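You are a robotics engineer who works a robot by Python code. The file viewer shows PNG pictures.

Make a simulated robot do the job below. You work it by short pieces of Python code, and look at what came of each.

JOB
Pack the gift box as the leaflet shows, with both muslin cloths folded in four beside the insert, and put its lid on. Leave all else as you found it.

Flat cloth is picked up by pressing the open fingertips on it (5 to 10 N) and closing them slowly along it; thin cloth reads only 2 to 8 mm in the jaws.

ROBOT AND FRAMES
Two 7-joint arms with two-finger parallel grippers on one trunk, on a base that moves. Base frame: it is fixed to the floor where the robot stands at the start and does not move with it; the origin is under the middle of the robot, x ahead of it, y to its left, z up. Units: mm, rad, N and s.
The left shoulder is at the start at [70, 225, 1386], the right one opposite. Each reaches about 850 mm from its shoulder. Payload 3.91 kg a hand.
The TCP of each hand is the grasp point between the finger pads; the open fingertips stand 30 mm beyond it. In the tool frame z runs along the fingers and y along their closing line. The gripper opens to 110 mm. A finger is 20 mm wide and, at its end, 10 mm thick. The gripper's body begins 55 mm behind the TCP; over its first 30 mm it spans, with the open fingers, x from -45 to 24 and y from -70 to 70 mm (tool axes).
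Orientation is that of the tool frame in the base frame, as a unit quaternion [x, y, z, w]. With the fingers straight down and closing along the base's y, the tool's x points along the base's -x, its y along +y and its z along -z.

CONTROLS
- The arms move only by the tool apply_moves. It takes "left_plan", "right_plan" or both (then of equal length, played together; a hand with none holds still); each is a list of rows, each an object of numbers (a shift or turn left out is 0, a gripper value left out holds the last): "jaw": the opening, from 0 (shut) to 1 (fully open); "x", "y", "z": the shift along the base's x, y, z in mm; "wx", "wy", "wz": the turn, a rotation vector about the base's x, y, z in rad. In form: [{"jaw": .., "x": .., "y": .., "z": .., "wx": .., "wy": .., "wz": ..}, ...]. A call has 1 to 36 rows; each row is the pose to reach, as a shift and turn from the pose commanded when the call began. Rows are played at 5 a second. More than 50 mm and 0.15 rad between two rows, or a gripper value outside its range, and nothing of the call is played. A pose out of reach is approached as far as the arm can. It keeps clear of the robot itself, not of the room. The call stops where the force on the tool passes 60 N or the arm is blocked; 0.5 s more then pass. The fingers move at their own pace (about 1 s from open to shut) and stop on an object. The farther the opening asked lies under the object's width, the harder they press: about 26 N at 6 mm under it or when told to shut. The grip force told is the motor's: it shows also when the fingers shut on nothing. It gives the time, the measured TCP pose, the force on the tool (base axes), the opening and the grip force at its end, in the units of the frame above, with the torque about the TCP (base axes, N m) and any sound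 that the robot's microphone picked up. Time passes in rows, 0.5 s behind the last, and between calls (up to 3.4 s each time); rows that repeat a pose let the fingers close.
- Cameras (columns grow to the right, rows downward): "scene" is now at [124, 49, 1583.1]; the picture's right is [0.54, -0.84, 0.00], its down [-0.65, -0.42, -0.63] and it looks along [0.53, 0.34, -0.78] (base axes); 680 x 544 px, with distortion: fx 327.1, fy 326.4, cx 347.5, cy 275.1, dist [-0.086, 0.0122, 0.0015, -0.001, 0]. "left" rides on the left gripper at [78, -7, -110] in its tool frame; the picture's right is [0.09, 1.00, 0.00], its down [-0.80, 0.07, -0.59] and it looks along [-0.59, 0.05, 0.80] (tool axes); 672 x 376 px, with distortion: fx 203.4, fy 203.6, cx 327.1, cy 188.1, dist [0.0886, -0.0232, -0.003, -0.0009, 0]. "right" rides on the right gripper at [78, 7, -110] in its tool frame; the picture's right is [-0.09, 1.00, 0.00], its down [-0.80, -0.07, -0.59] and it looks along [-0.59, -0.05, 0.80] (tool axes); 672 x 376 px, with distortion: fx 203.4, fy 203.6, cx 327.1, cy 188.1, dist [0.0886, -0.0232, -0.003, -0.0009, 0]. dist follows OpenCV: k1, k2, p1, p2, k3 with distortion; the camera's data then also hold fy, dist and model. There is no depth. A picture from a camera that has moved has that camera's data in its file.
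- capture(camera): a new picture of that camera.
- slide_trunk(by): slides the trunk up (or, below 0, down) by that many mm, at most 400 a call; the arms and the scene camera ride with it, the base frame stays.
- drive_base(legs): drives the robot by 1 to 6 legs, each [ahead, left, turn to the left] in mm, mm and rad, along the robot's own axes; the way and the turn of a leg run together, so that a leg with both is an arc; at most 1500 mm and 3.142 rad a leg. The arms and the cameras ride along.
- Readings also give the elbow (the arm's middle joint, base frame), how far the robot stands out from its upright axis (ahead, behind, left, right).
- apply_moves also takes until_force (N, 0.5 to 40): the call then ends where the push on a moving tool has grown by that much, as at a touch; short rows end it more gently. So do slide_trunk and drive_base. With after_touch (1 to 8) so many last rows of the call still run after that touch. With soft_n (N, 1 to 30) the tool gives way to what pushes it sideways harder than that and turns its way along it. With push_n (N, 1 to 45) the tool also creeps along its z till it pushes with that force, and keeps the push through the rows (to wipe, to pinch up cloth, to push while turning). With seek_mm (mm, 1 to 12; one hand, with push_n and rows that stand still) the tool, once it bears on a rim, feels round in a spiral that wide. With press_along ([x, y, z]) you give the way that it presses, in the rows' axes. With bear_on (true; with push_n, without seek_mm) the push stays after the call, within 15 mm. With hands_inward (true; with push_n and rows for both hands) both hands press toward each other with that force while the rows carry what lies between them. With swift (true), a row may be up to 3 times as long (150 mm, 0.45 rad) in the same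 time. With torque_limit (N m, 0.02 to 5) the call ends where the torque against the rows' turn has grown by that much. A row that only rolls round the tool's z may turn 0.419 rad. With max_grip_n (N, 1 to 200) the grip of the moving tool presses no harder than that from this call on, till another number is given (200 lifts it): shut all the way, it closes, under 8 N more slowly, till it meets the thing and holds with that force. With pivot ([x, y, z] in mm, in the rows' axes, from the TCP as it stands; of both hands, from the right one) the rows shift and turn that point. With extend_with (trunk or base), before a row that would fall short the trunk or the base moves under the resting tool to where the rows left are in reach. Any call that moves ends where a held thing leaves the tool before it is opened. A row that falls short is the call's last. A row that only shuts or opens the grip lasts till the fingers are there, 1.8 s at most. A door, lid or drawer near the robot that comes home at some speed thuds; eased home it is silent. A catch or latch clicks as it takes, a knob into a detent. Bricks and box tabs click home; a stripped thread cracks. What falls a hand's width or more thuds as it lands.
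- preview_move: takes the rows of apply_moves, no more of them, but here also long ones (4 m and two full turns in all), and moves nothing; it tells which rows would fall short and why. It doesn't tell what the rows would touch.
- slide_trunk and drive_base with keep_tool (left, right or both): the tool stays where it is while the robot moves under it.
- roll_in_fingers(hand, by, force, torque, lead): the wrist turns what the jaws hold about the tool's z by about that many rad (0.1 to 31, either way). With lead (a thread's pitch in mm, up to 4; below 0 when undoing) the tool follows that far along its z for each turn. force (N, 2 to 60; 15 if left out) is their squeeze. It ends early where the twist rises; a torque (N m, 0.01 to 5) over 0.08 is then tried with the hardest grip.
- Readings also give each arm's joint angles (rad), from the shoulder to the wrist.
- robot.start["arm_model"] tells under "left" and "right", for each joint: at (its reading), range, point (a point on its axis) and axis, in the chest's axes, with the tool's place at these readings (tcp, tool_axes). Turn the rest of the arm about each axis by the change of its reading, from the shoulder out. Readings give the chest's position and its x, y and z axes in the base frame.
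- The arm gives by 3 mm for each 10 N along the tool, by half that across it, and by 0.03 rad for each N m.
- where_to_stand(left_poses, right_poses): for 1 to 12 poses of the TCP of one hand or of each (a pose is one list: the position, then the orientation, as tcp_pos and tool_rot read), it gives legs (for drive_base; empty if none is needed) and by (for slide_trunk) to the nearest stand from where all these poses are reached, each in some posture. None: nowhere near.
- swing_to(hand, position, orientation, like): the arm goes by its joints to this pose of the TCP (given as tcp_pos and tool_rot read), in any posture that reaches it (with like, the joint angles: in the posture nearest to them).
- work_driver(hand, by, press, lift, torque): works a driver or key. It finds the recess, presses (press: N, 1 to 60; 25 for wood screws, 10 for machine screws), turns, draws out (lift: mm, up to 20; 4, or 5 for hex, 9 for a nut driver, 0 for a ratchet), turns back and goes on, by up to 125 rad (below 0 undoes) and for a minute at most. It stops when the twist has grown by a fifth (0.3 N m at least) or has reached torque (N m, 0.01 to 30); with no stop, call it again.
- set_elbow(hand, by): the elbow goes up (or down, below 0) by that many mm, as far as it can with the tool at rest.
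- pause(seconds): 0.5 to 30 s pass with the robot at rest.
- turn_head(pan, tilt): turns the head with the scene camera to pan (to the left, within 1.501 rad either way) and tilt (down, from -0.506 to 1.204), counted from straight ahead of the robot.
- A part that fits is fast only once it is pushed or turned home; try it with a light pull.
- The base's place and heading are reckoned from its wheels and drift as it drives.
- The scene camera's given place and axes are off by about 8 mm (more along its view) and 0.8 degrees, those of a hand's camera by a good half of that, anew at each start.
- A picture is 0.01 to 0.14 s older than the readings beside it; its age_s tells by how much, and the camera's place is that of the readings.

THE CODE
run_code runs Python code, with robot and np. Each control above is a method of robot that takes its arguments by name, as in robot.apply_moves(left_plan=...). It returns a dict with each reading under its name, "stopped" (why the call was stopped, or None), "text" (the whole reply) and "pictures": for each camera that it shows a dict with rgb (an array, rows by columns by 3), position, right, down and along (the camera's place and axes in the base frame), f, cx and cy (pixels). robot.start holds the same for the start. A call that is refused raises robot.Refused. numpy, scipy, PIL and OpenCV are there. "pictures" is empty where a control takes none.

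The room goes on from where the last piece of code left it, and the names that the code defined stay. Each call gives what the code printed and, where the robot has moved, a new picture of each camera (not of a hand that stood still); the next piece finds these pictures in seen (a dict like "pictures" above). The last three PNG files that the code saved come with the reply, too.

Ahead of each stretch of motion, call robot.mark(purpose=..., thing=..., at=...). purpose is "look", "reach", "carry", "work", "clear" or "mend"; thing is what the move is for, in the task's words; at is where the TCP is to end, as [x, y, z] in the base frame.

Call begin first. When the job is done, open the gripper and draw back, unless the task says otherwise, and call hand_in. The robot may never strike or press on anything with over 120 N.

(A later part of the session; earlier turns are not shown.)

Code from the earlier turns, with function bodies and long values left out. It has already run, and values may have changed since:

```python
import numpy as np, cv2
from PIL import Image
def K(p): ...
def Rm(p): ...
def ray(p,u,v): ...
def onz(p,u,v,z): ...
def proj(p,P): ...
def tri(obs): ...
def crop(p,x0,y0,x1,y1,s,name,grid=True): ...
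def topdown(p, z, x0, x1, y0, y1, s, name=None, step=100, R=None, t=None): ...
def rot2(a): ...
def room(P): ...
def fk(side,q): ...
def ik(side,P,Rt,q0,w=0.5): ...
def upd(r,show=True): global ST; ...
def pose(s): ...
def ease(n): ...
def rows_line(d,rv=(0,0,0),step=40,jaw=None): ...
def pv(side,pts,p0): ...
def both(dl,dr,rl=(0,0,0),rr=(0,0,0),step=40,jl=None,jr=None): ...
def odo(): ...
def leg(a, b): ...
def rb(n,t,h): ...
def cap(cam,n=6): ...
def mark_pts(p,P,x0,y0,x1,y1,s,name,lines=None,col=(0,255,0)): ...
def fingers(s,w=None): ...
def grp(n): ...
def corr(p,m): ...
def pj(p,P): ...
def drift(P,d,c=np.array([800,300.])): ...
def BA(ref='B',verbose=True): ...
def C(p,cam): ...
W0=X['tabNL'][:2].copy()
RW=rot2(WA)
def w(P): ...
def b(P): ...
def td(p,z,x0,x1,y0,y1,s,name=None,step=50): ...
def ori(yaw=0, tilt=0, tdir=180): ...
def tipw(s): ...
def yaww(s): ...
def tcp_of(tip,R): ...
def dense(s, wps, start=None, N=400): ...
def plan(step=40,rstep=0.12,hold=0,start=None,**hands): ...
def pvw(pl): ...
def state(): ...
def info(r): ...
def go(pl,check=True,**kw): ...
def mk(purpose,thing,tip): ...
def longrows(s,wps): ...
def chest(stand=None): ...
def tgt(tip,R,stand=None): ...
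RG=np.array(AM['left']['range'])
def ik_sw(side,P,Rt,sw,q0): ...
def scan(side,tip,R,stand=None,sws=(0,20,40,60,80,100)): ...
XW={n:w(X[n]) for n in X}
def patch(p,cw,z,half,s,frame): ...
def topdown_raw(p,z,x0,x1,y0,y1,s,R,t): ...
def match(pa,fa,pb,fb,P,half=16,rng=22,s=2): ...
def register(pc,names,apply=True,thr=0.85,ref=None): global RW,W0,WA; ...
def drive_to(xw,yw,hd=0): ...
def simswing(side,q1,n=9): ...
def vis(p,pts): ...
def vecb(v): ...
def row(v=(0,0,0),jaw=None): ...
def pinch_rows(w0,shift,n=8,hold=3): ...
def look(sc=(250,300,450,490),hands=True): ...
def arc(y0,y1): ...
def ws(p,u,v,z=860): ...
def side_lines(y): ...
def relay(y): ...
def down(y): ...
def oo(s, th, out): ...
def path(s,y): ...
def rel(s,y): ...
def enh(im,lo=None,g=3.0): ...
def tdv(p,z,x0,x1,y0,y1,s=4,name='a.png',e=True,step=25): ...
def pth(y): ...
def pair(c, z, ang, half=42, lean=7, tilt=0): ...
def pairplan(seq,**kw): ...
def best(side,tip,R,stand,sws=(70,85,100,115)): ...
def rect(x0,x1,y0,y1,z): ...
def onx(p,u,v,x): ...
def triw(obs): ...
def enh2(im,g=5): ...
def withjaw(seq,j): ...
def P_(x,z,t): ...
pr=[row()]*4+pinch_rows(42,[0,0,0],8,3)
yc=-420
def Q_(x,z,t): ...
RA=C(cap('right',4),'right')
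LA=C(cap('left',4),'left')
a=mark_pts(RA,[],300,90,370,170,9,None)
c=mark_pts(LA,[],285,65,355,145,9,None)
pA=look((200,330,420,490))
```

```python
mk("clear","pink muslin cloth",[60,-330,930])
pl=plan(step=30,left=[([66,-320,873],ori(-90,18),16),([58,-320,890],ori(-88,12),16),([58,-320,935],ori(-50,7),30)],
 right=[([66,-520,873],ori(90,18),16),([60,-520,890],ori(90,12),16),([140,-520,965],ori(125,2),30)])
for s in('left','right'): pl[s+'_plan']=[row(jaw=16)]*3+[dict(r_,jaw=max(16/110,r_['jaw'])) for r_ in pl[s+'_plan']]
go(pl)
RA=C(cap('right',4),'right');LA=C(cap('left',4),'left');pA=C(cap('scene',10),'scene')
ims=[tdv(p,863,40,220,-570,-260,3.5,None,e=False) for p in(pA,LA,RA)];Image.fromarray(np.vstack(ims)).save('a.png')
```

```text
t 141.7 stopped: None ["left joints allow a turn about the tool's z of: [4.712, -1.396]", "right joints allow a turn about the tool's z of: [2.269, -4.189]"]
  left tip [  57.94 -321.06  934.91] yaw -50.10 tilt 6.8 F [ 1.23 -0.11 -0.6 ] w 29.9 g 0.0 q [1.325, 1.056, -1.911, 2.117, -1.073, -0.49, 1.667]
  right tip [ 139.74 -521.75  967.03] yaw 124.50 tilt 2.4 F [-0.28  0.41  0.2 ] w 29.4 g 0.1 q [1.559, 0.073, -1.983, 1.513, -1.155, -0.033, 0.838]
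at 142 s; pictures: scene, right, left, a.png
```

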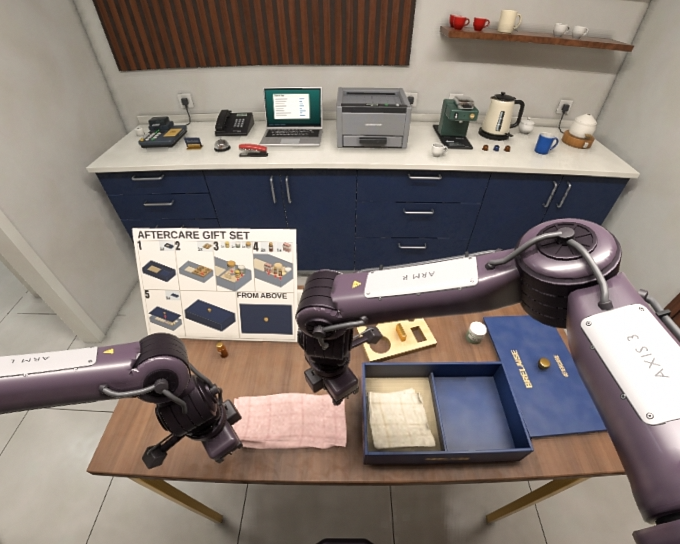

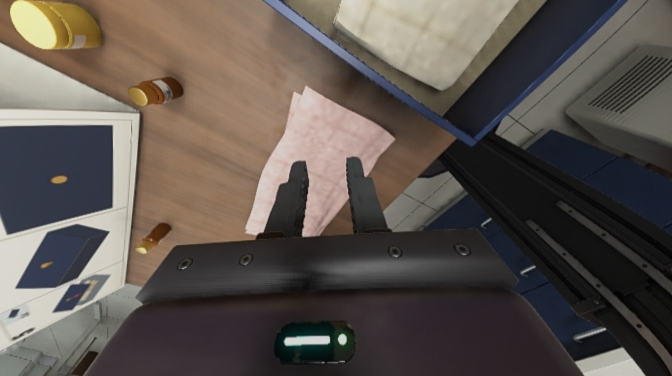

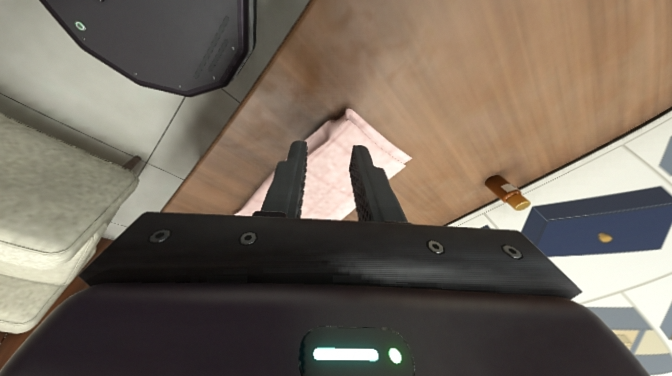

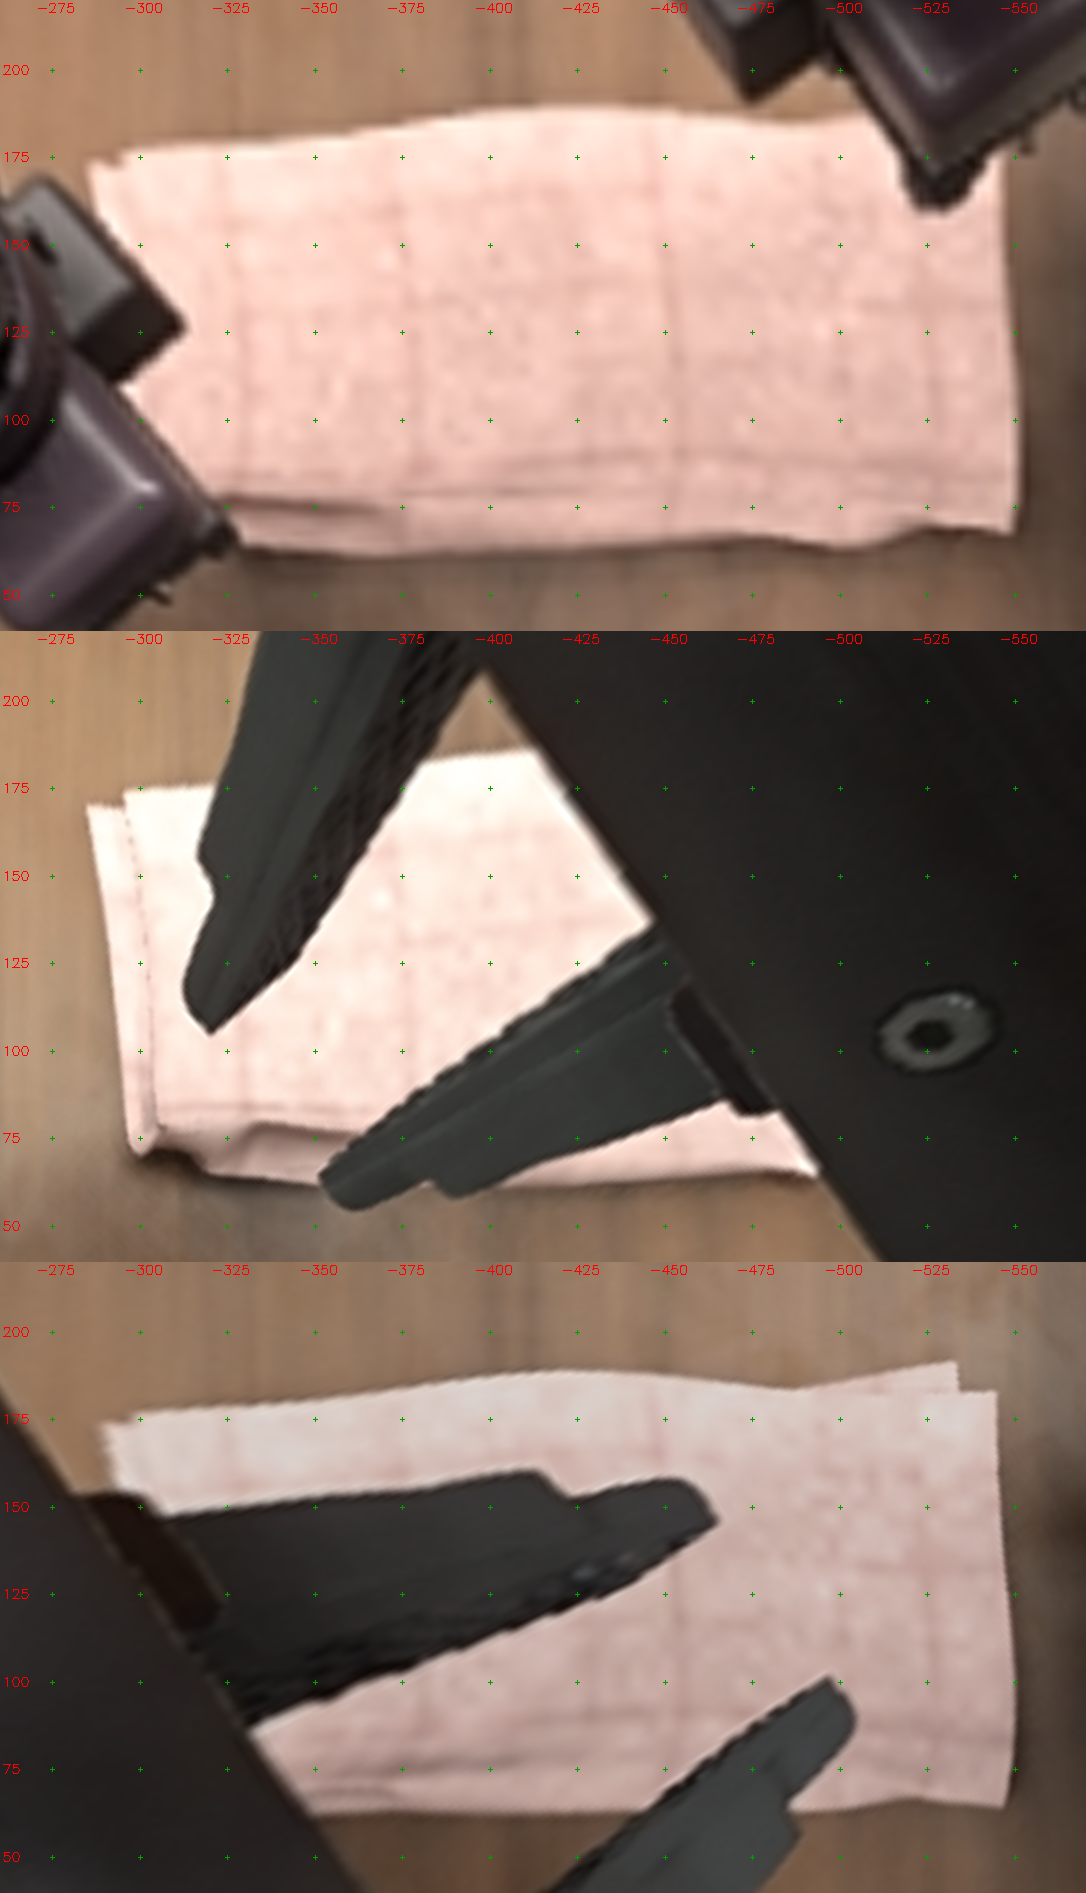

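```python
c=[122,-420]
l1,r1=pair(c,892,185.5,44);l2,r2=pair(c,868,185.5,42)
pl=plan(step=30,hold=1,left=[([68,-385,920],ori(-15,7,175),46),(*l1,46),(*l2,46)],right=[([168,-450,935],ori(165,6,0),46),(*r1,46),(*r2,46)])
mk("reach","pink muslin cloth, its mid-line",[122,-420,866]);go(pl)
mk("work","pinch up the pink muslin cloth along its mid-line",[122,-420,863])
pr=[row()]*5+pinch_rows(46,[0,0,0],9,3)
r=go(dict(left_plan=pr,right_plan=pr),check=False,push_n=8)
pA=look((200,330,420,490))
```

```text
Traceback (most recent call last):
  File "code73", line 5, in <module>
    mk("reach","pink muslin cloth, its mid-line",[122,-420,866]);go(pl)
                                                                 ~~^^^^
  File "code21", line 52, in go
    if 'every row is in reach' not in t: raise RuntimeError(t)
                                         ^^^^^^^^^^^^^^^^^^^^^
RuntimeError: right hand would fall short: row 8, 9, 10, 11, 12 (row 8: the arm would meet the robot's body; short by 3.0 mm and 0.017 rad; the last pose is in reach with the trunk moved by -150.0 mm; with extend_with the robot looks for a place from which the rows are in reach)
at 142 s; pictures: scene
```

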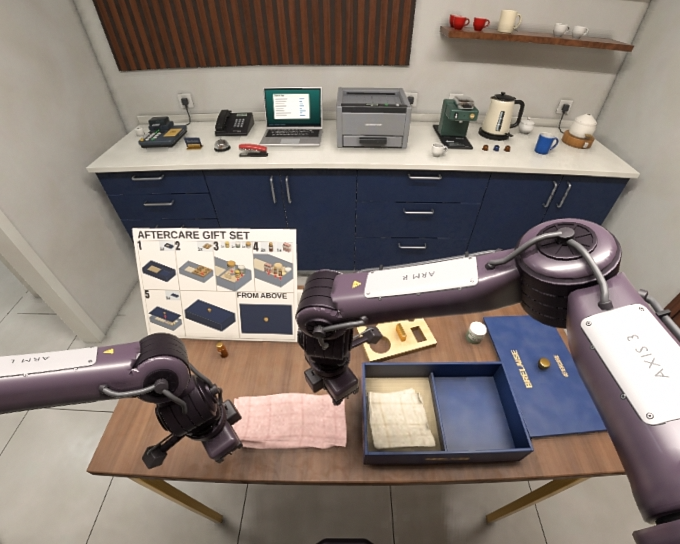

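```python
ok=None
for lf,ln,xf in[(4,9,164),(2,11,162),(0,13,162),(-2,15,160),(-4,16,160)]:
    RN=ori(5.5,ln,185.5);RF=ori(185.5,lf,5.5)
    pl=plan(step=30,hold=1,left=[([68,-385,920],ori(-15,ln,175),46),([79,-424,892],RN,46),([80,-424,869],RN,46)],right=[([165,-450,935],ori(165,lf,0),46),([xf+1,-416,892],RF,46),([xf,-416,868],RF,46)])
    t=pvw(pl);t2=pvw(dict(left_plan=longrows('left',[([79,-424,892],RN),([80,-424,856],RN)]),right_plan=longrows('right',[([xf+1,-416,892],RF),([xf,-416,856],RF)])))
    print(lf,ln,t[:130],'|',t2[:130])
```

```text
4 9 right hand would fall short: row 9, 10, 11, 12 (row 9: the arm would meet the robot's body; short by 14.0 mm and 0.087 rad; the la | right hand would fall short: row 1 (row 1: joint 2 at its end (1 is at the shoulder); short by 11.0 mm and 0.087 rad; the last pos
2 11 every row is in reach | right hand would fall short: row 1 (row 1: the arm would meet the robot's body; short by 12.0 mm and 0.105 rad; the last pose is i
0 13 right hand would fall short: row 10, 11, 12 (row 10: the arm would meet the robot's body; short by 23.0 mm and 0.07 rad; the last  | every row is in reach
-2 15 right hand would fall short: row 11 (row 11: the arm would meet the robot's body; short by 4.0 mm and 0.0 rad; the last pose is in | right hand would fall short: row 2 (row 2: the arm would meet the robot's body; short by 37.0 mm and 0.0 rad; the last pose is in 
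-4 16 every row is in reach | right hand would fall short: row 2 (row 2: the arm would meet the robot's body; short by 21.0 mm and 0.0 rad; another posture of t
at 142 s; pictures: scene
```

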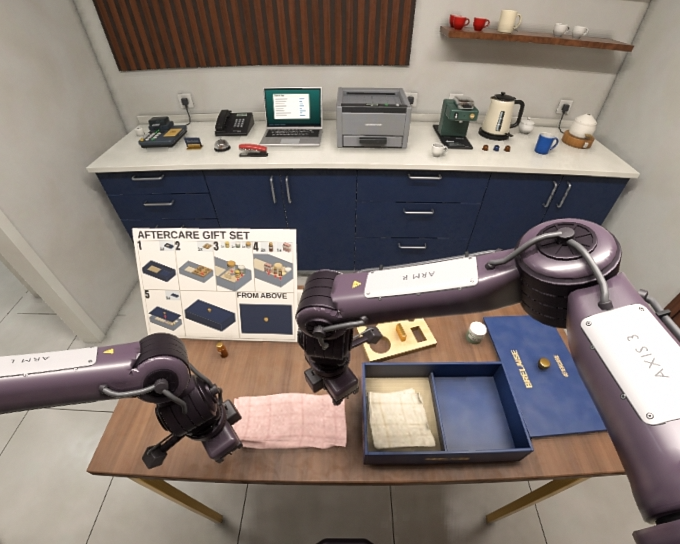

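```python
mk("reach","pink muslin cloth, its mid-line",[140,-437,967])
drive_to(-300,-464)
pA=cap('scene',6);pAc=C(pA,'scene')
register(pAc,['hbig','hgreen','hyel','hv1','hv2','insFL','insFR','insNR','tabNL','lidFR','lidNR','tabFR','boxNRt','boxNLt','leafBL']);state()
l1,r1=pair(c,892,185.5,44);l2,r2=pair(c,868,185.5,42)
pl=plan(step=34,hold=1,left=[([62,-365,925],ori(-15,7,175),46),(*l1,46),(*l2,46)],right=[([165,-422,935],ori(165,6,0),46),(*r1,46),(*r2,46)])
print(pvw(pl))
```

```text
t 143.4 stopped: None []
  left tip [  53.39 -236.03  935.21] yaw -49.52 tilt 6.8 F [0.01 0.95 0.4 ] w 29.9 g 0.1 q [1.323, 1.054, -1.911, 2.117, -1.075, -0.49, 1.67]
  right tip [ 137.89 -435.63  966.43] yaw 125.12 tilt 2.4 F [-0.41  0.04 -0.6 ] w 29.4 g 0.0 q [1.56, 0.073, -1.983, 1.513, -1.155, -0.031, 0.838]
robot [-299.11 -468.76] 0.35293323823092265
shift [ 1.03 -0.58] deg -0.14 {'hbig': [-0.5, 0.3], 'insNR': [0.4, -0.6], 'boxNRt': [0.1, 0.2]}
  left tip [  51.02 -235.89  935.21] yaw -49.38 tilt 6.8 F [0.01 0.95 0.4 ] w 29.9 g 0.1 q [1.323, 1.054, -1.911, 2.117, -1.075, -0.49, 1.67]
  right tip [ 136.01 -435.27  966.43] yaw 125.26 tilt 2.4 F [-0.41  0.04 -0.6 ] w 29.4 g 0.0 q [1.56, 0.073, -1.983, 1.513, -1.155, -0.031, 0.838]
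left hand would fall short: row 9 (row 9: the arm would meet the other arm; short by 8.0 mm and 0.035 rad; the last pose is in reach with the trunk moved by -450.0 mm; with extend_with the robot looks for a place from which the rows are in reach)
at 143 s; pictures: scene, right, left
```

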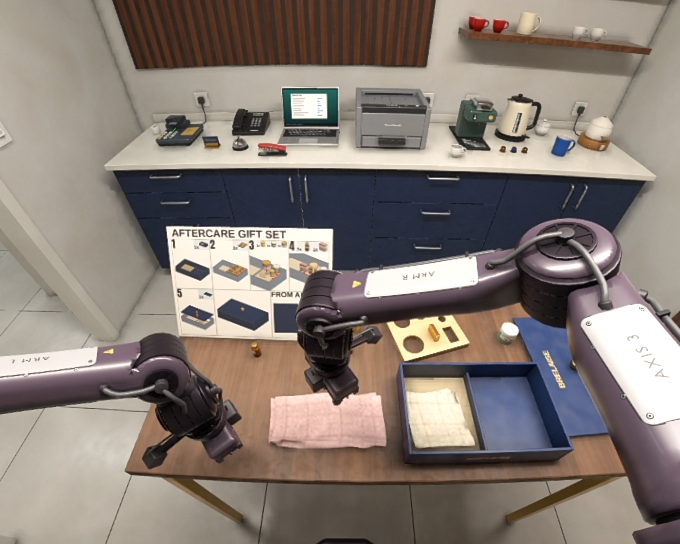

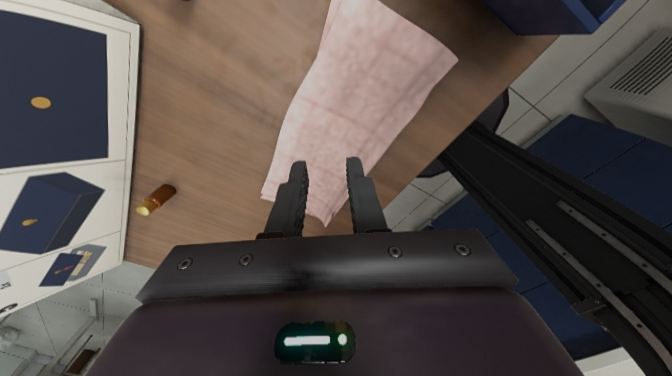

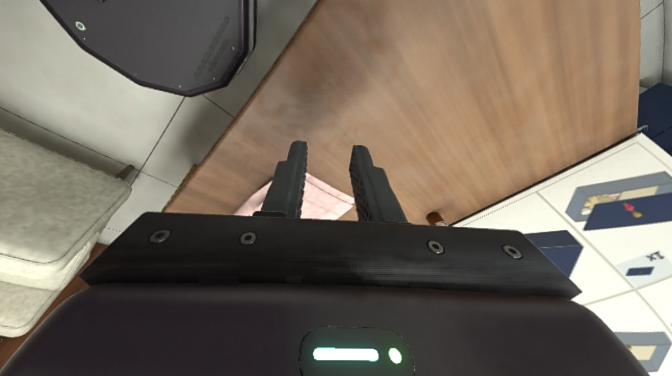

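```python
tdv(pAc,863,40,220,-570,-260,3.5,'a.png',e=False)
for ln in(7,8,9,10):
    l1,r1=pair(c,892,185.5,50,ln);l2,r2=pair(c,868,185.5,42,ln)
    pl=plan(step=34,hold=1,left=[([52,-365,925],ori(-12,ln,178),46),(*l1,46),(*l2,46)],right=[([175,-420,930],ori(170,ln,0),46),(*r1,46),(*r2,46)])
    print(ln,pvw(pl)[:200])
```

```text
7 left hand would fall short: row 10, 11 (row 10: the arm would meet the other arm; short by 9.0 mm and 0.035 rad; the last pose is in reach with the trunk moved by -450.0 mm; with extend_with the robot
8 every row is in reach
9 every row is in reach
10 every row is in reach
at 143 s; pictures: scene, a.png
```

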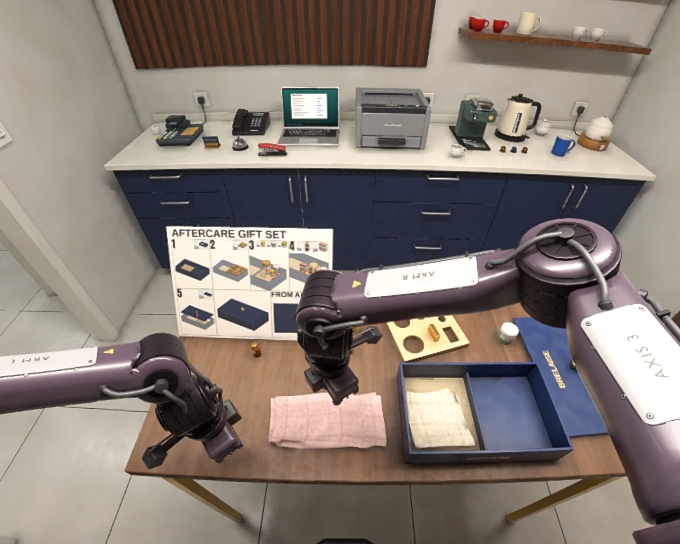

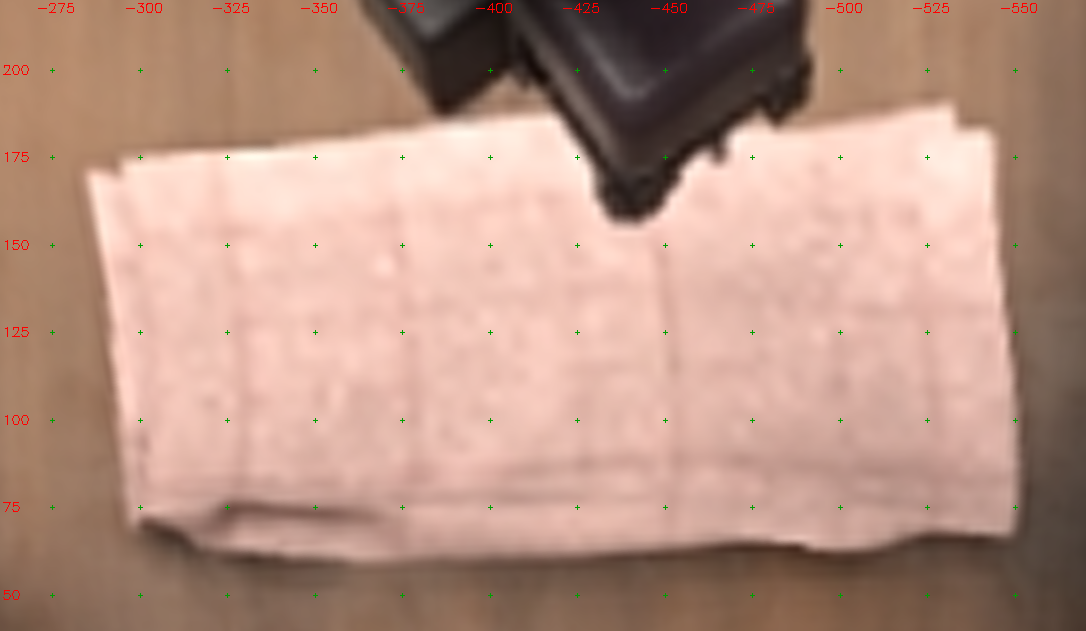

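```python
ln=9
l1,r1=pair(c,892,185.5,50,ln);l2,r2=pair(c,868,185.5,42,ln)
pl=plan(step=34,hold=1,left=[([52,-365,925],ori(-12,ln,178),46),(*l1,46),(*l2,46)],right=[([175,-420,930],ori(170,ln,0),46),(*r1,46),(*r2,46)])
mk("reach","pink muslin cloth, its mid-line",[122,-420,866]);go(pl)
mk("work","pinch up the pink muslin cloth along its mid-line",[122,-420,863])
pr=[row()]*5+pinch_rows(46,[0,0,0],9,3)
r=go(dict(left_plan=pr,right_plan=pr),check=False,push_n=8)
pA=look((220,330,440,490))
```

```text
t 146.4 stopped: None ["left joints allow a turn about the tool's z of: [6.283, -3.491]", "right joints allow a turn about the tool's z of: [4.538, -0.175]"]
  left tip [  81.63 -424.01  866.76] yaw 5.54 tilt 8.9 F [ 0.79 -0.17 -0.9 ] w 45.9 g 0.0 q [1.086, 0.365, -1.791, 1.658, -1.164, -0.639, 2.89]
  right tip [ 166.04 -416.33  868.98] yaw -174.48 tilt 9.1 F [0.04 0.41 0.1 ] w 45.2 g 0.0 q [1.318, -0.234, -2.166, 0.784, -1.091, 0.312, -0.534]
t 157.4 stopped: None ["left joints allow a turn about the tool's z of: [2.967, -2.793]", "right joints allow a turn about the tool's z of: [2.793, 0.0]"]
  left tip [  82.7  -423.36  862.59] yaw 5.73 tilt 9.2 F [-0.95  0.33  6.7 ] w 8.1 g 14.8 q [1.07, 0.37, -1.785, 1.646, -1.141, -0.651, 2.869]
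  right tip [ 165.28 -416.31  863.29] yaw -174.46 tilt 9.3 F [-1.16 -1.82  7.9 ] w 6.3 g 8.6 q [1.299, -0.253, -2.18, 0.742, -1.089, 0.328, -0.548]
at 158 s; pictures: scene, right, left, a.png, b.png
```

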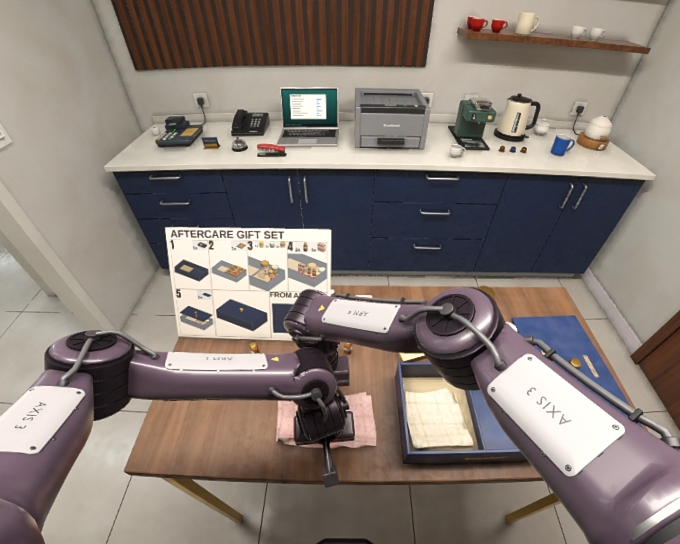

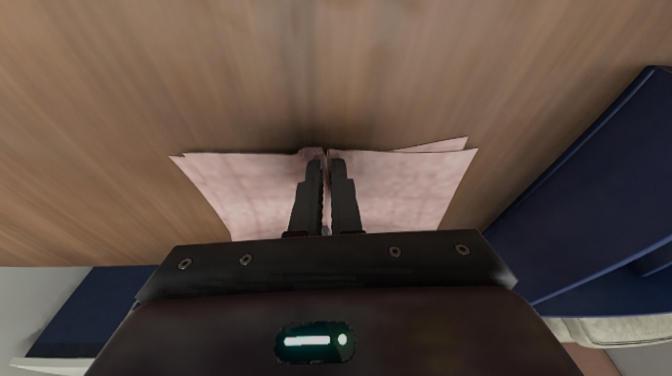

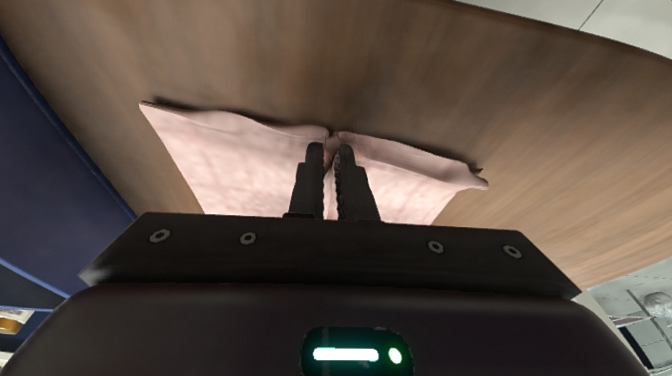

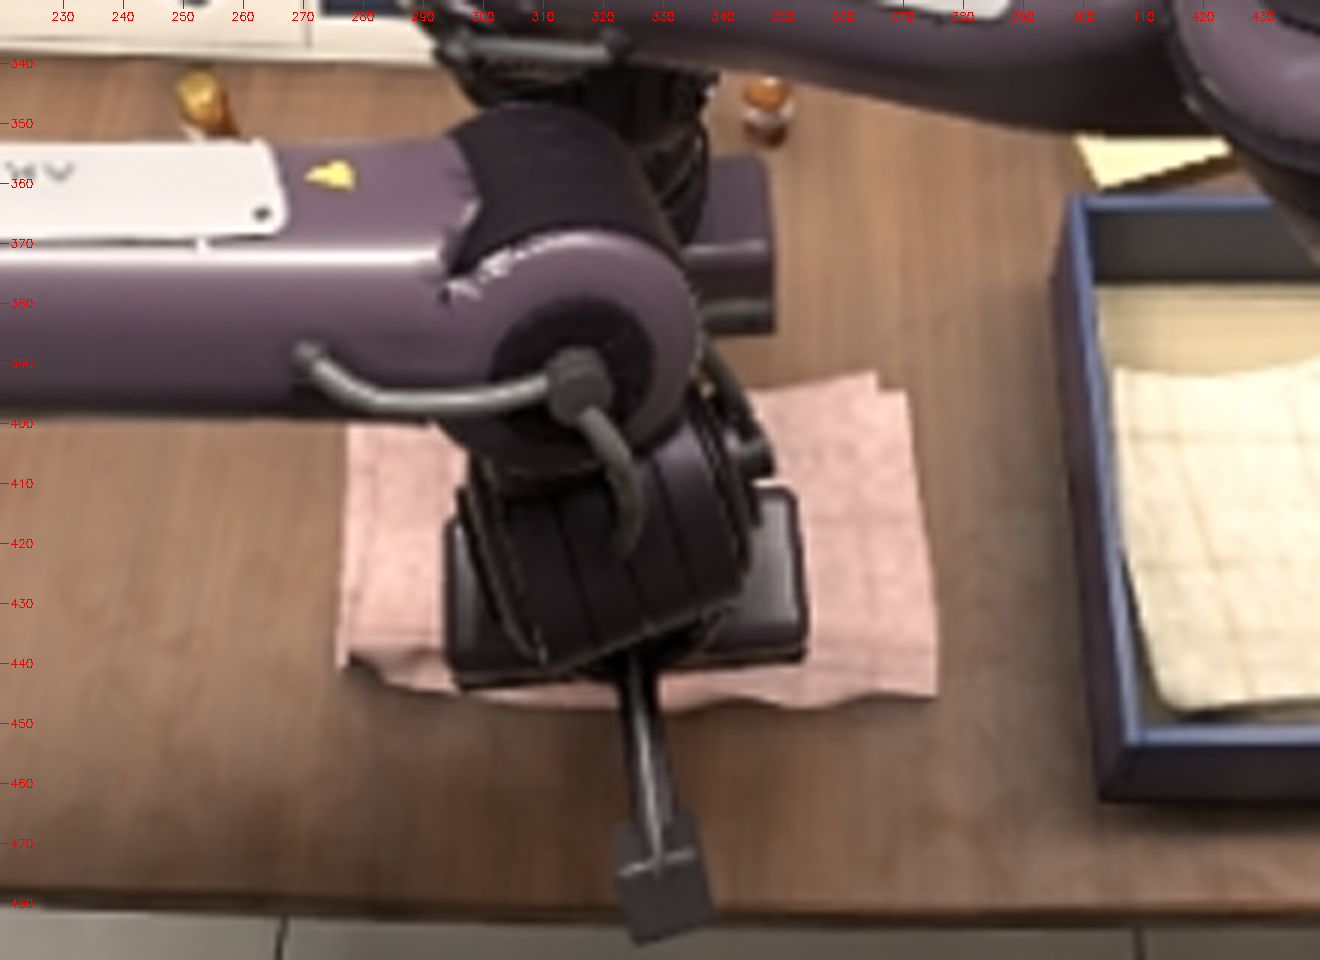

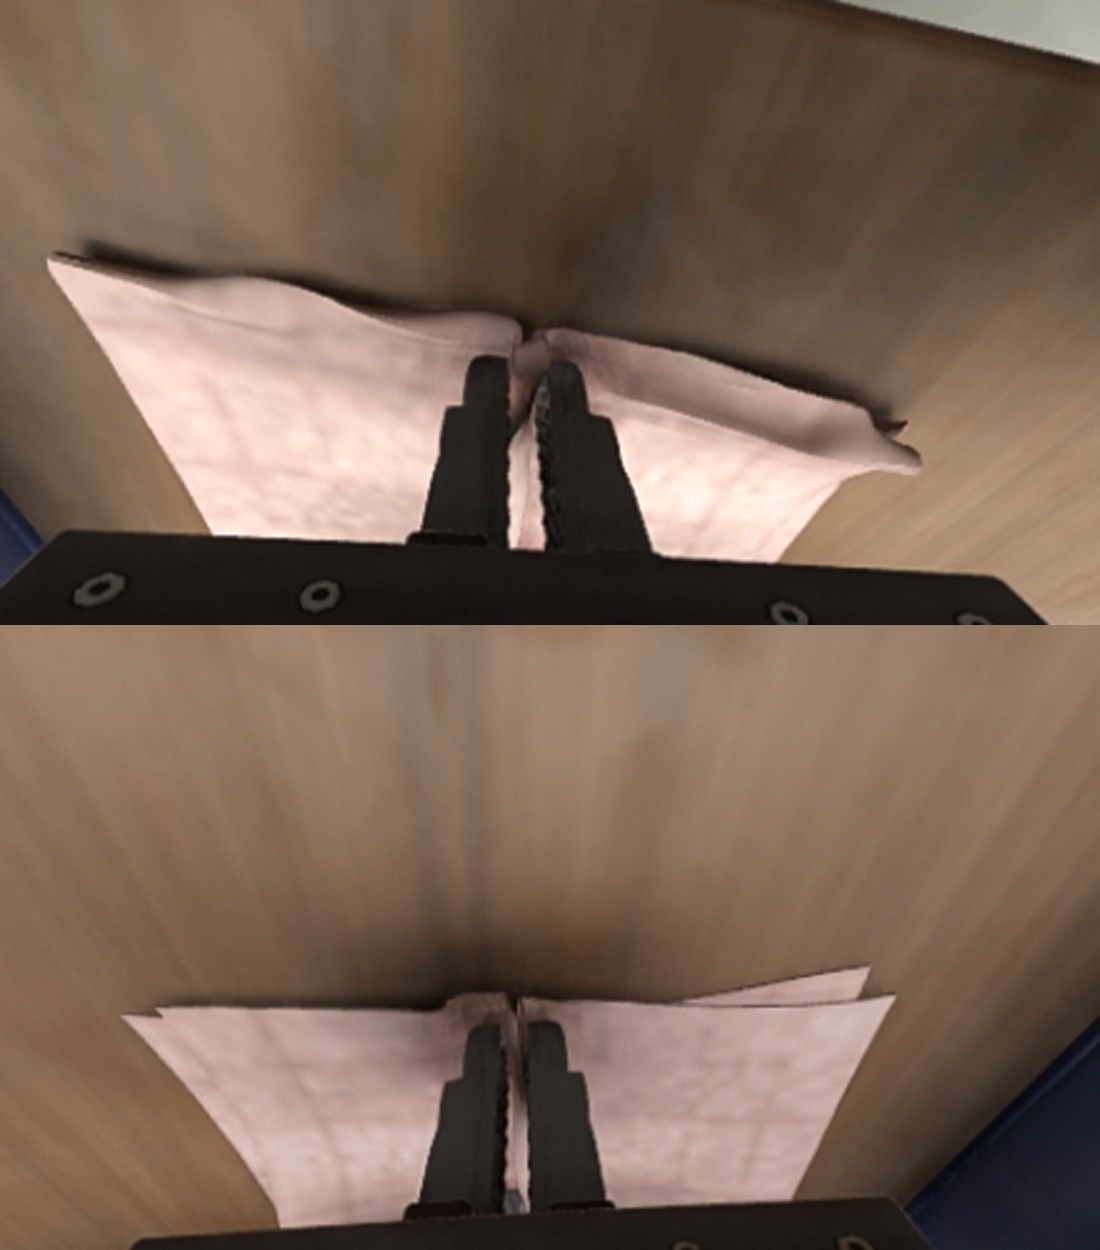

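```python
def best(side,tip,R,stand,sws=(75,95,115,130)):
    P,Rt=tgt(tip,R,stand);out=[]
    for sw in sws:
      for j7 in(0.,2.):
        q,e=ik_sw(side,P,Rt,np.radians(sw),np.array([1,.4,-1.5,1.3,-1.2,-.4,j7]))
        out.append((np.min(np.minimum(q-RG[:,0],RG[:,1]-q)) if e<1 else -e,sw,q))
        if e<1: break
    m=max(out,key=lambda o:o[0]);return '%.2f sw%d %s'%m
TASK=[('left','pinklo',*pair([80,-668],885,90,40,7,14)[0]),('right','pinklo',*pair([80,-668],885,90,40,7,14)[1]),('left','pinkhi',*pair([265,-668],1050,90,40,7,5)[0]),('right','pinkhi',*pair([265,-668],1050,90,40,7,5)[1]),
('left','ins',[357,-697,882],ori(17)),('left','insP',[120,-830,887],ori(-90)),('left','insPh',[120,-830,965],ori(-90)),('right','ins',[357,-697,882],ori(197)),('right','insP',[120,-830,887],ori(90)),
('right','gold',[482,-872,885],ori(90)),('right','goldh',[482,-872,970],ori(90)),('left','soap',[455,-515,885],ori(-90)),('left','soaph',[455,-515,970],ori(-90)),('left','vialB',[297,-228,885],ori(-60)),('left','vialP',[65,-885,890],ori(-90)),('right','lid',[254,-1048,875],ori(90)),('right','lidP',[134,-754,960],ori(0))]
for st in[(-200,-730,0,1384),(-185,-760,0,1350)]:
    print(st)
    for s,nm,tip,R in TASK: print('  ',s,nm,best(s,tip,R,st))
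```

```text
(-200, -730, 0, 1384)
   left pinklo 0.35 sw75 [ 0.78  0.87 -1.69  2.16 -0.8  -0.95  0.84]
   right pinklo 0.42 sw95 [ 1.22  0.16 -2.07  1.92 -1.04 -0.77  1.66]
   left pinkhi 0.36 sw115 [ 1.77  0.62 -1.97  1.87 -1.11  0.03  1.23]
   right pinkhi 0.45 sw130 [ 1.9   0.16 -2.12  1.7  -0.92  0.18  1.54]
   left ins 0.27 sw115 [ 1.23 -0.01 -1.75  0.68 -1.2  -0.08  2.57]
   left insP 0.20 sw95 [ 1.17 -0.1  -1.86  1.41 -1.27 -0.35  1.51]
   left insPh 0.25 sw115 [ 1.55 -0.16 -1.97  1.63 -1.17 -0.04  1.78]
   right ins 0.18 sw75 [ 0.99 -0.22 -0.81  0.36 -1.1  -0.94 -1.76]
   right insP 0.37 sw115 [ 1.45  0.44 -2.2   1.94 -0.96 -0.33  1.43]
   right gold -14.47 sw95 [ 1.07 -0.12 -0.07  0.12  0.   -1.18 -1.43]
   right goldh 0.15 sw75 [ 1.18 -0.04 -0.19  0.18 -0.64 -1.31 -0.83]
   left soap 0.16 sw75 [ 1.04  0.07 -0.23  0.19 -0.62 -1.15 -0.94]
   left soaph 0.25 sw75 [ 1.15  0.14 -0.35  0.29 -1.18 -1.16 -0.4 ]
   left vialB 0.45 sw130 [ 1.27  0.94 -1.88  0.91 -1.02  0.18  0.58]
   left vialP 0.09 sw95 [ 1.15 -0.31 -1.91  1.33 -1.28 -0.34  1.66]
   right lid 0.44 sw115 [ 1.26  0.93 -1.86  1.5  -1.02 -0.14  0.55]
   right lidP -18.25 sw95 [ 1.22  0.37 -1.66  1.85 -1.43 -0.35  3.  ]
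(-185, -760, 0, 1350)
   left pinklo 0.20 sw75 [ 0.68  1.04 -1.55  2.31 -0.87 -0.95  0.82]
   right pinklo 0.26 sw115 [ 1.51 -0.14 -2.2   1.97 -1.01 -0.56  2.04]
   left pinkhi 0.32 sw115 [ 1.88  0.74 -1.99  1.99 -1.15  0.09  1.23]
   right pinkhi 0.49 sw130 [ 1.95  0.1  -2.04  1.71 -0.97  0.23  1.62]
   left ins 0.25 sw115 [ 1.36  0.17 -1.86  1.03 -1.19 -0.01  2.75]
   left insP 0.29 sw115 [ 1.49 -0.11 -2.08  1.68 -1.08 -0.13  1.78]
   left insPh 0.27 sw115 [ 1.64 -0.06 -1.93  1.83 -1.2  -0.03  1.87]
   right ins 0.14 sw75 [ 1.04 -0.26 -0.88  0.42 -1.27 -0.91 -1.53]
   right insP 0.40 sw115 [ 1.53  0.34 -2.17  2.02 -1.02 -0.29  1.61]
   right gold 0.12 sw75 [ 1.1  -0.11 -0.21  0.16 -0.42 -1.24 -0.98]
   right goldh 0.19 sw75 [ 1.22 -0.06 -0.25  0.22 -1.01 -1.32 -0.44]
   left soap 0.28 sw75 [ 1.06  0.2  -0.41  0.31 -1.1  -1.05 -0.48]
   left soaph 0.08 sw130 [ 1.45  0.28 -1.72  0.54 -1.39  0.1   0.27]
   left vialB 0.41 sw130 [ 1.37  1.04 -1.95  0.99 -1.05  0.21  0.54]
   left vialP 0.13 sw95 [ 1.23 -0.22 -1.88  1.57 -1.34 -0.33  1.8 ]
   right lid 0.41 sw115 [ 1.4   0.94 -1.96  1.67 -1.06 -0.15  0.71]
   right lidP -42.28 sw95 [ 1.25  0.31 -1.61  1.84 -1.47 -0.29  3.  ]
at 158 s; pictures: none, as the robot has not moved
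```

```python
seq=[pair([123,-420],895,184,41,9),pair([126,-418],945,175,41,9),pair([132,-414],988,165,40.5,9),pair([142,-408],1025,138,40,8),pair([152,-402],1046,112,40,8),pair([160,-398],1052,90,40,7)]
pl=pairplan(seq,step=25);print(len(pl['left_plan']))
mk("work","fold the pink muslin cloth in four",[160,-398,1052]);go(pl)
pA=look((250,300,430,440))
```

```text
18
t 161.7 stopped: None ["left joints allow a turn about the tool's z of: [2.793, -1.92]", "right joints allow a turn about the tool's z of: [1.745, -2.793]"]
  left tip [ 158.76 -359.03 1049.01] yaw -90.17 tilt 6.7 F [ 0.34 -0.54 -0.2 ] w 3.5 g 26.0 q [1.702, 0.621, -1.883, 1.819, -1.204, 0.084, 1.178]
  right tip [ 157.84 -439.7  1051.01] yaw 90.07 tilt 6.8 F [ 0.5 -0.7 -0.5] w 4.8 g 4.7 q [1.642, 0.237, -1.801, 1.595, -1.236, 0.084, 1.37]
at 162 s; pictures: scene, right, left, a.png, b.png
```

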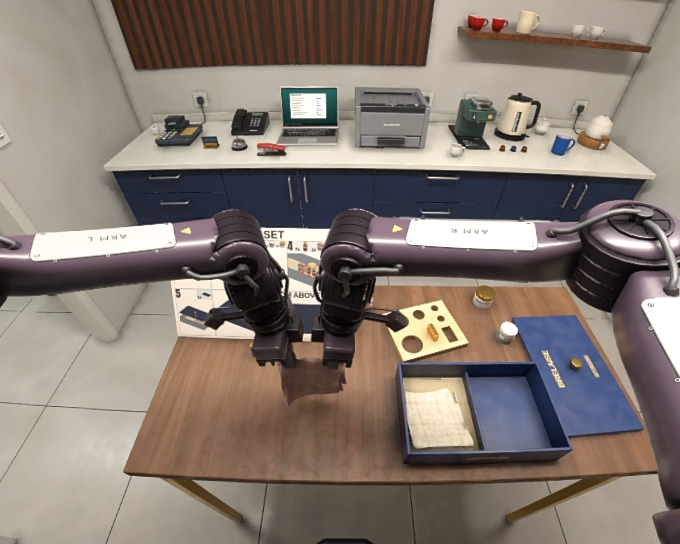

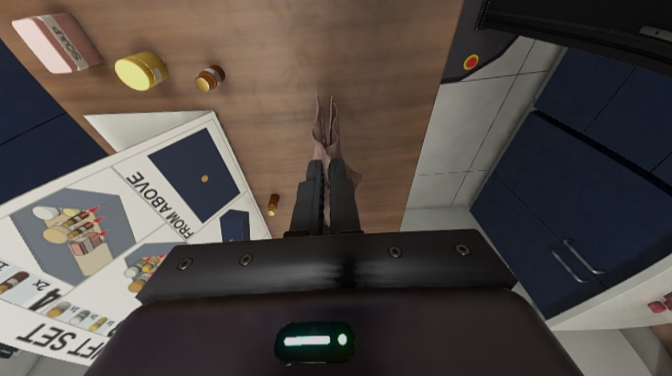

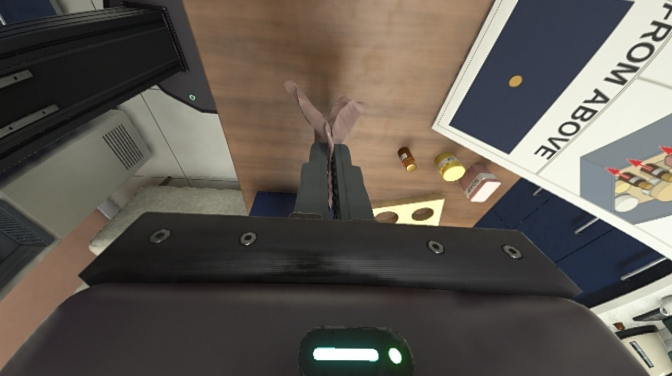

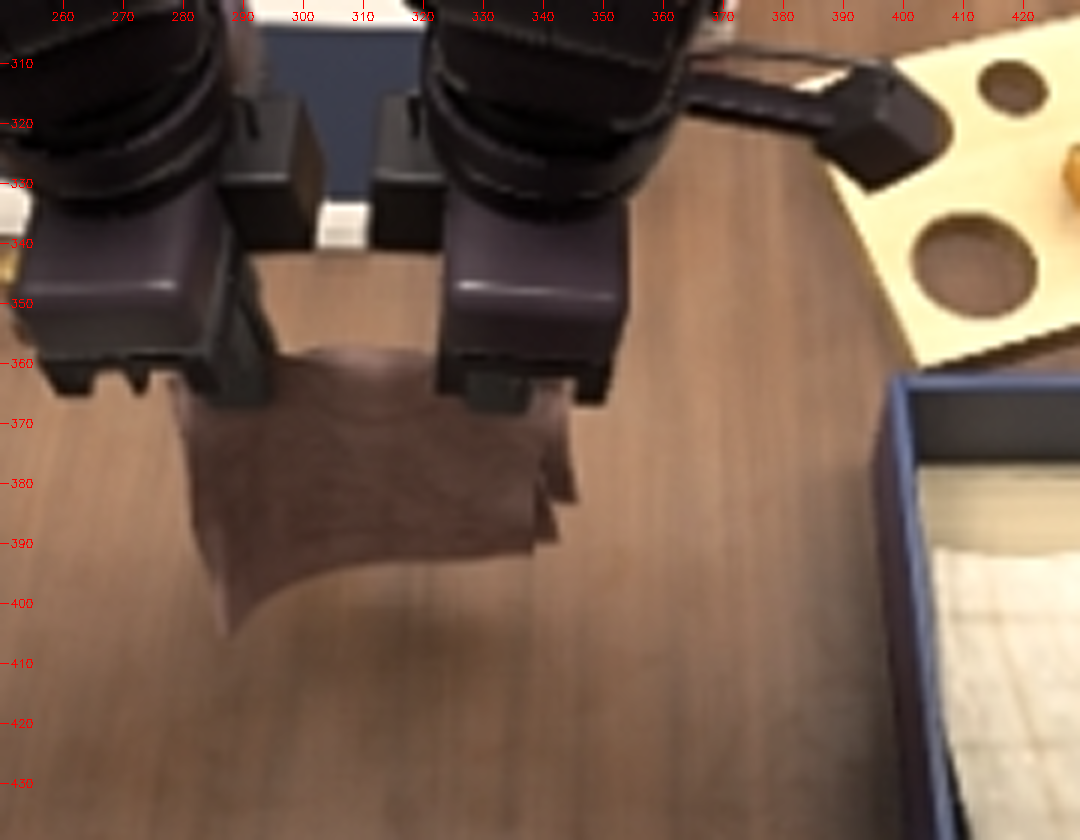

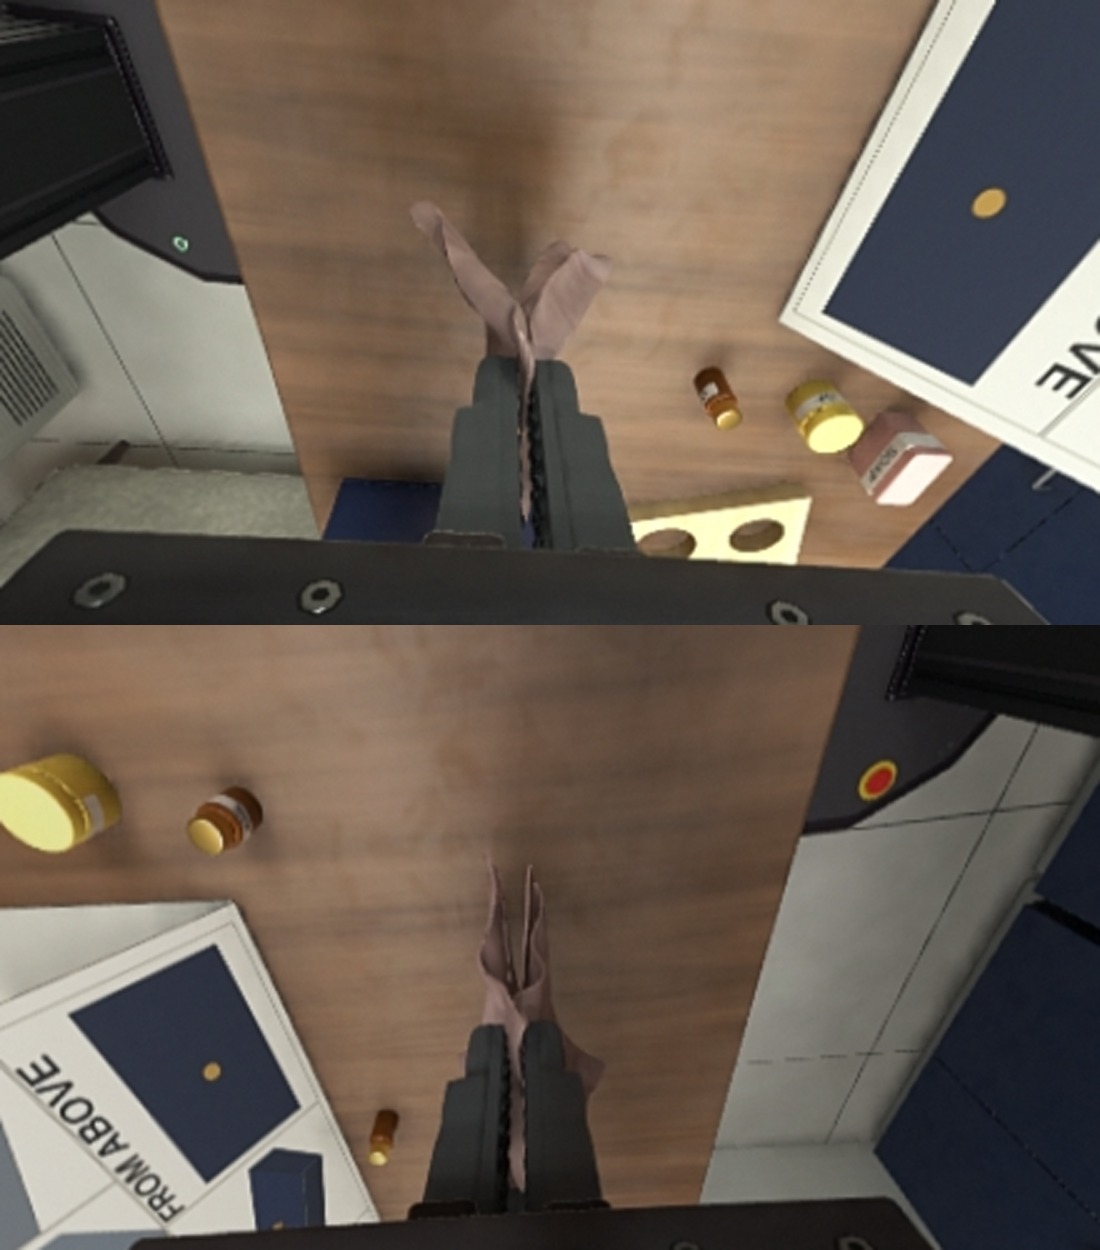

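```python
S7,L7,R7=cap('scene',6),cap('left',4),cap('right',4);F7=(RW.copy(),W0.copy())
print('cloth',triw([(C(S7,'scene'),287.5,405),(C(L7,'left'),288,82)]),triw([(C(S7,'scene'),345.5,383),(C(R7,'right'),315.5,92)]))
mk("carry","pink muslin cloth to the gift box",[265,-670,1052])
drive_to(-192,-740)
S8,L8,R8=cap('scene',8),cap('left',4),cap('right',4);S8c=C(S8,'scene')
register(S8c,['hbig','hgreen','hyel','hv1','hv2','insFL','insFR','insNR','tabNL','lidFL','lidFR','lidNR','tabFR','boxNRt','boxNLt','boxFRt','leafBL'],thr=0.75);state()
a=mark_pts(S8c,[b(XW[n]) for n in XW if n[:3] in('ins','lid','tab')],150,280,620,544,3,'a.png',[rect(33.5,234,-587.2,-921.2,926.3)])
```

```text
cloth (array([ 118.9 , -346.17,  946.41]), [0.2, 0.2]) (array([ 167.28, -464.47,  952.86]), [0.2, 0.2])
t 164.8 stopped: None []
  left tip [ 269.14 -636.42 1048.81] yaw -90.92 tilt 6.7 F [-0.3  -1.17 -0.1 ] w 3.5 g 26.1 q [1.7, 0.623, -1.885, 1.817, -1.203, 0.084, 1.178]
  right tip [ 268.58 -716.35 1049.32] yaw 89.24 tilt 6.9 F [-0.73 -0.28  0.5 ] w 4.8 g 4.6 q [1.641, 0.236, -1.801, 1.593, -1.236, 0.082, 1.377]
robot [-192.16 -745.28] -0.19372171918409262
shift [-1.    1.86] deg 0.47 {'hyel': [1.2, -0.7], 'insNR': [0.2, -0.8], 'lidFR': [-0.0, -0.9], 'lidNR': [-0.2, 5.7], 'boxNRt': [0.5, -0.5], 'boxNLt': [-0.6, 19.2], 'leafBL': [-0.6, 1.1]}
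  left tip [ 271.08 -638.56 1048.81] yaw -91.39 tilt 6.7 F [-0.31 -1.16 -0.1 ] w 3.5 g 26.1 q [1.7, 0.623, -1.885, 1.817, -1.203, 0.084, 1.178]
  right tip [ 269.86 -718.48 1049.32] yaw 88.76 tilt 6.9 F [-0.73 -0.27  0.5 ] w 4.8 g 4.6 q [1.641, 0.236, -1.801, 1.593, -1.236, 0.082, 1.377]
at 166 s; pictures: scene, right, left, a.png
```

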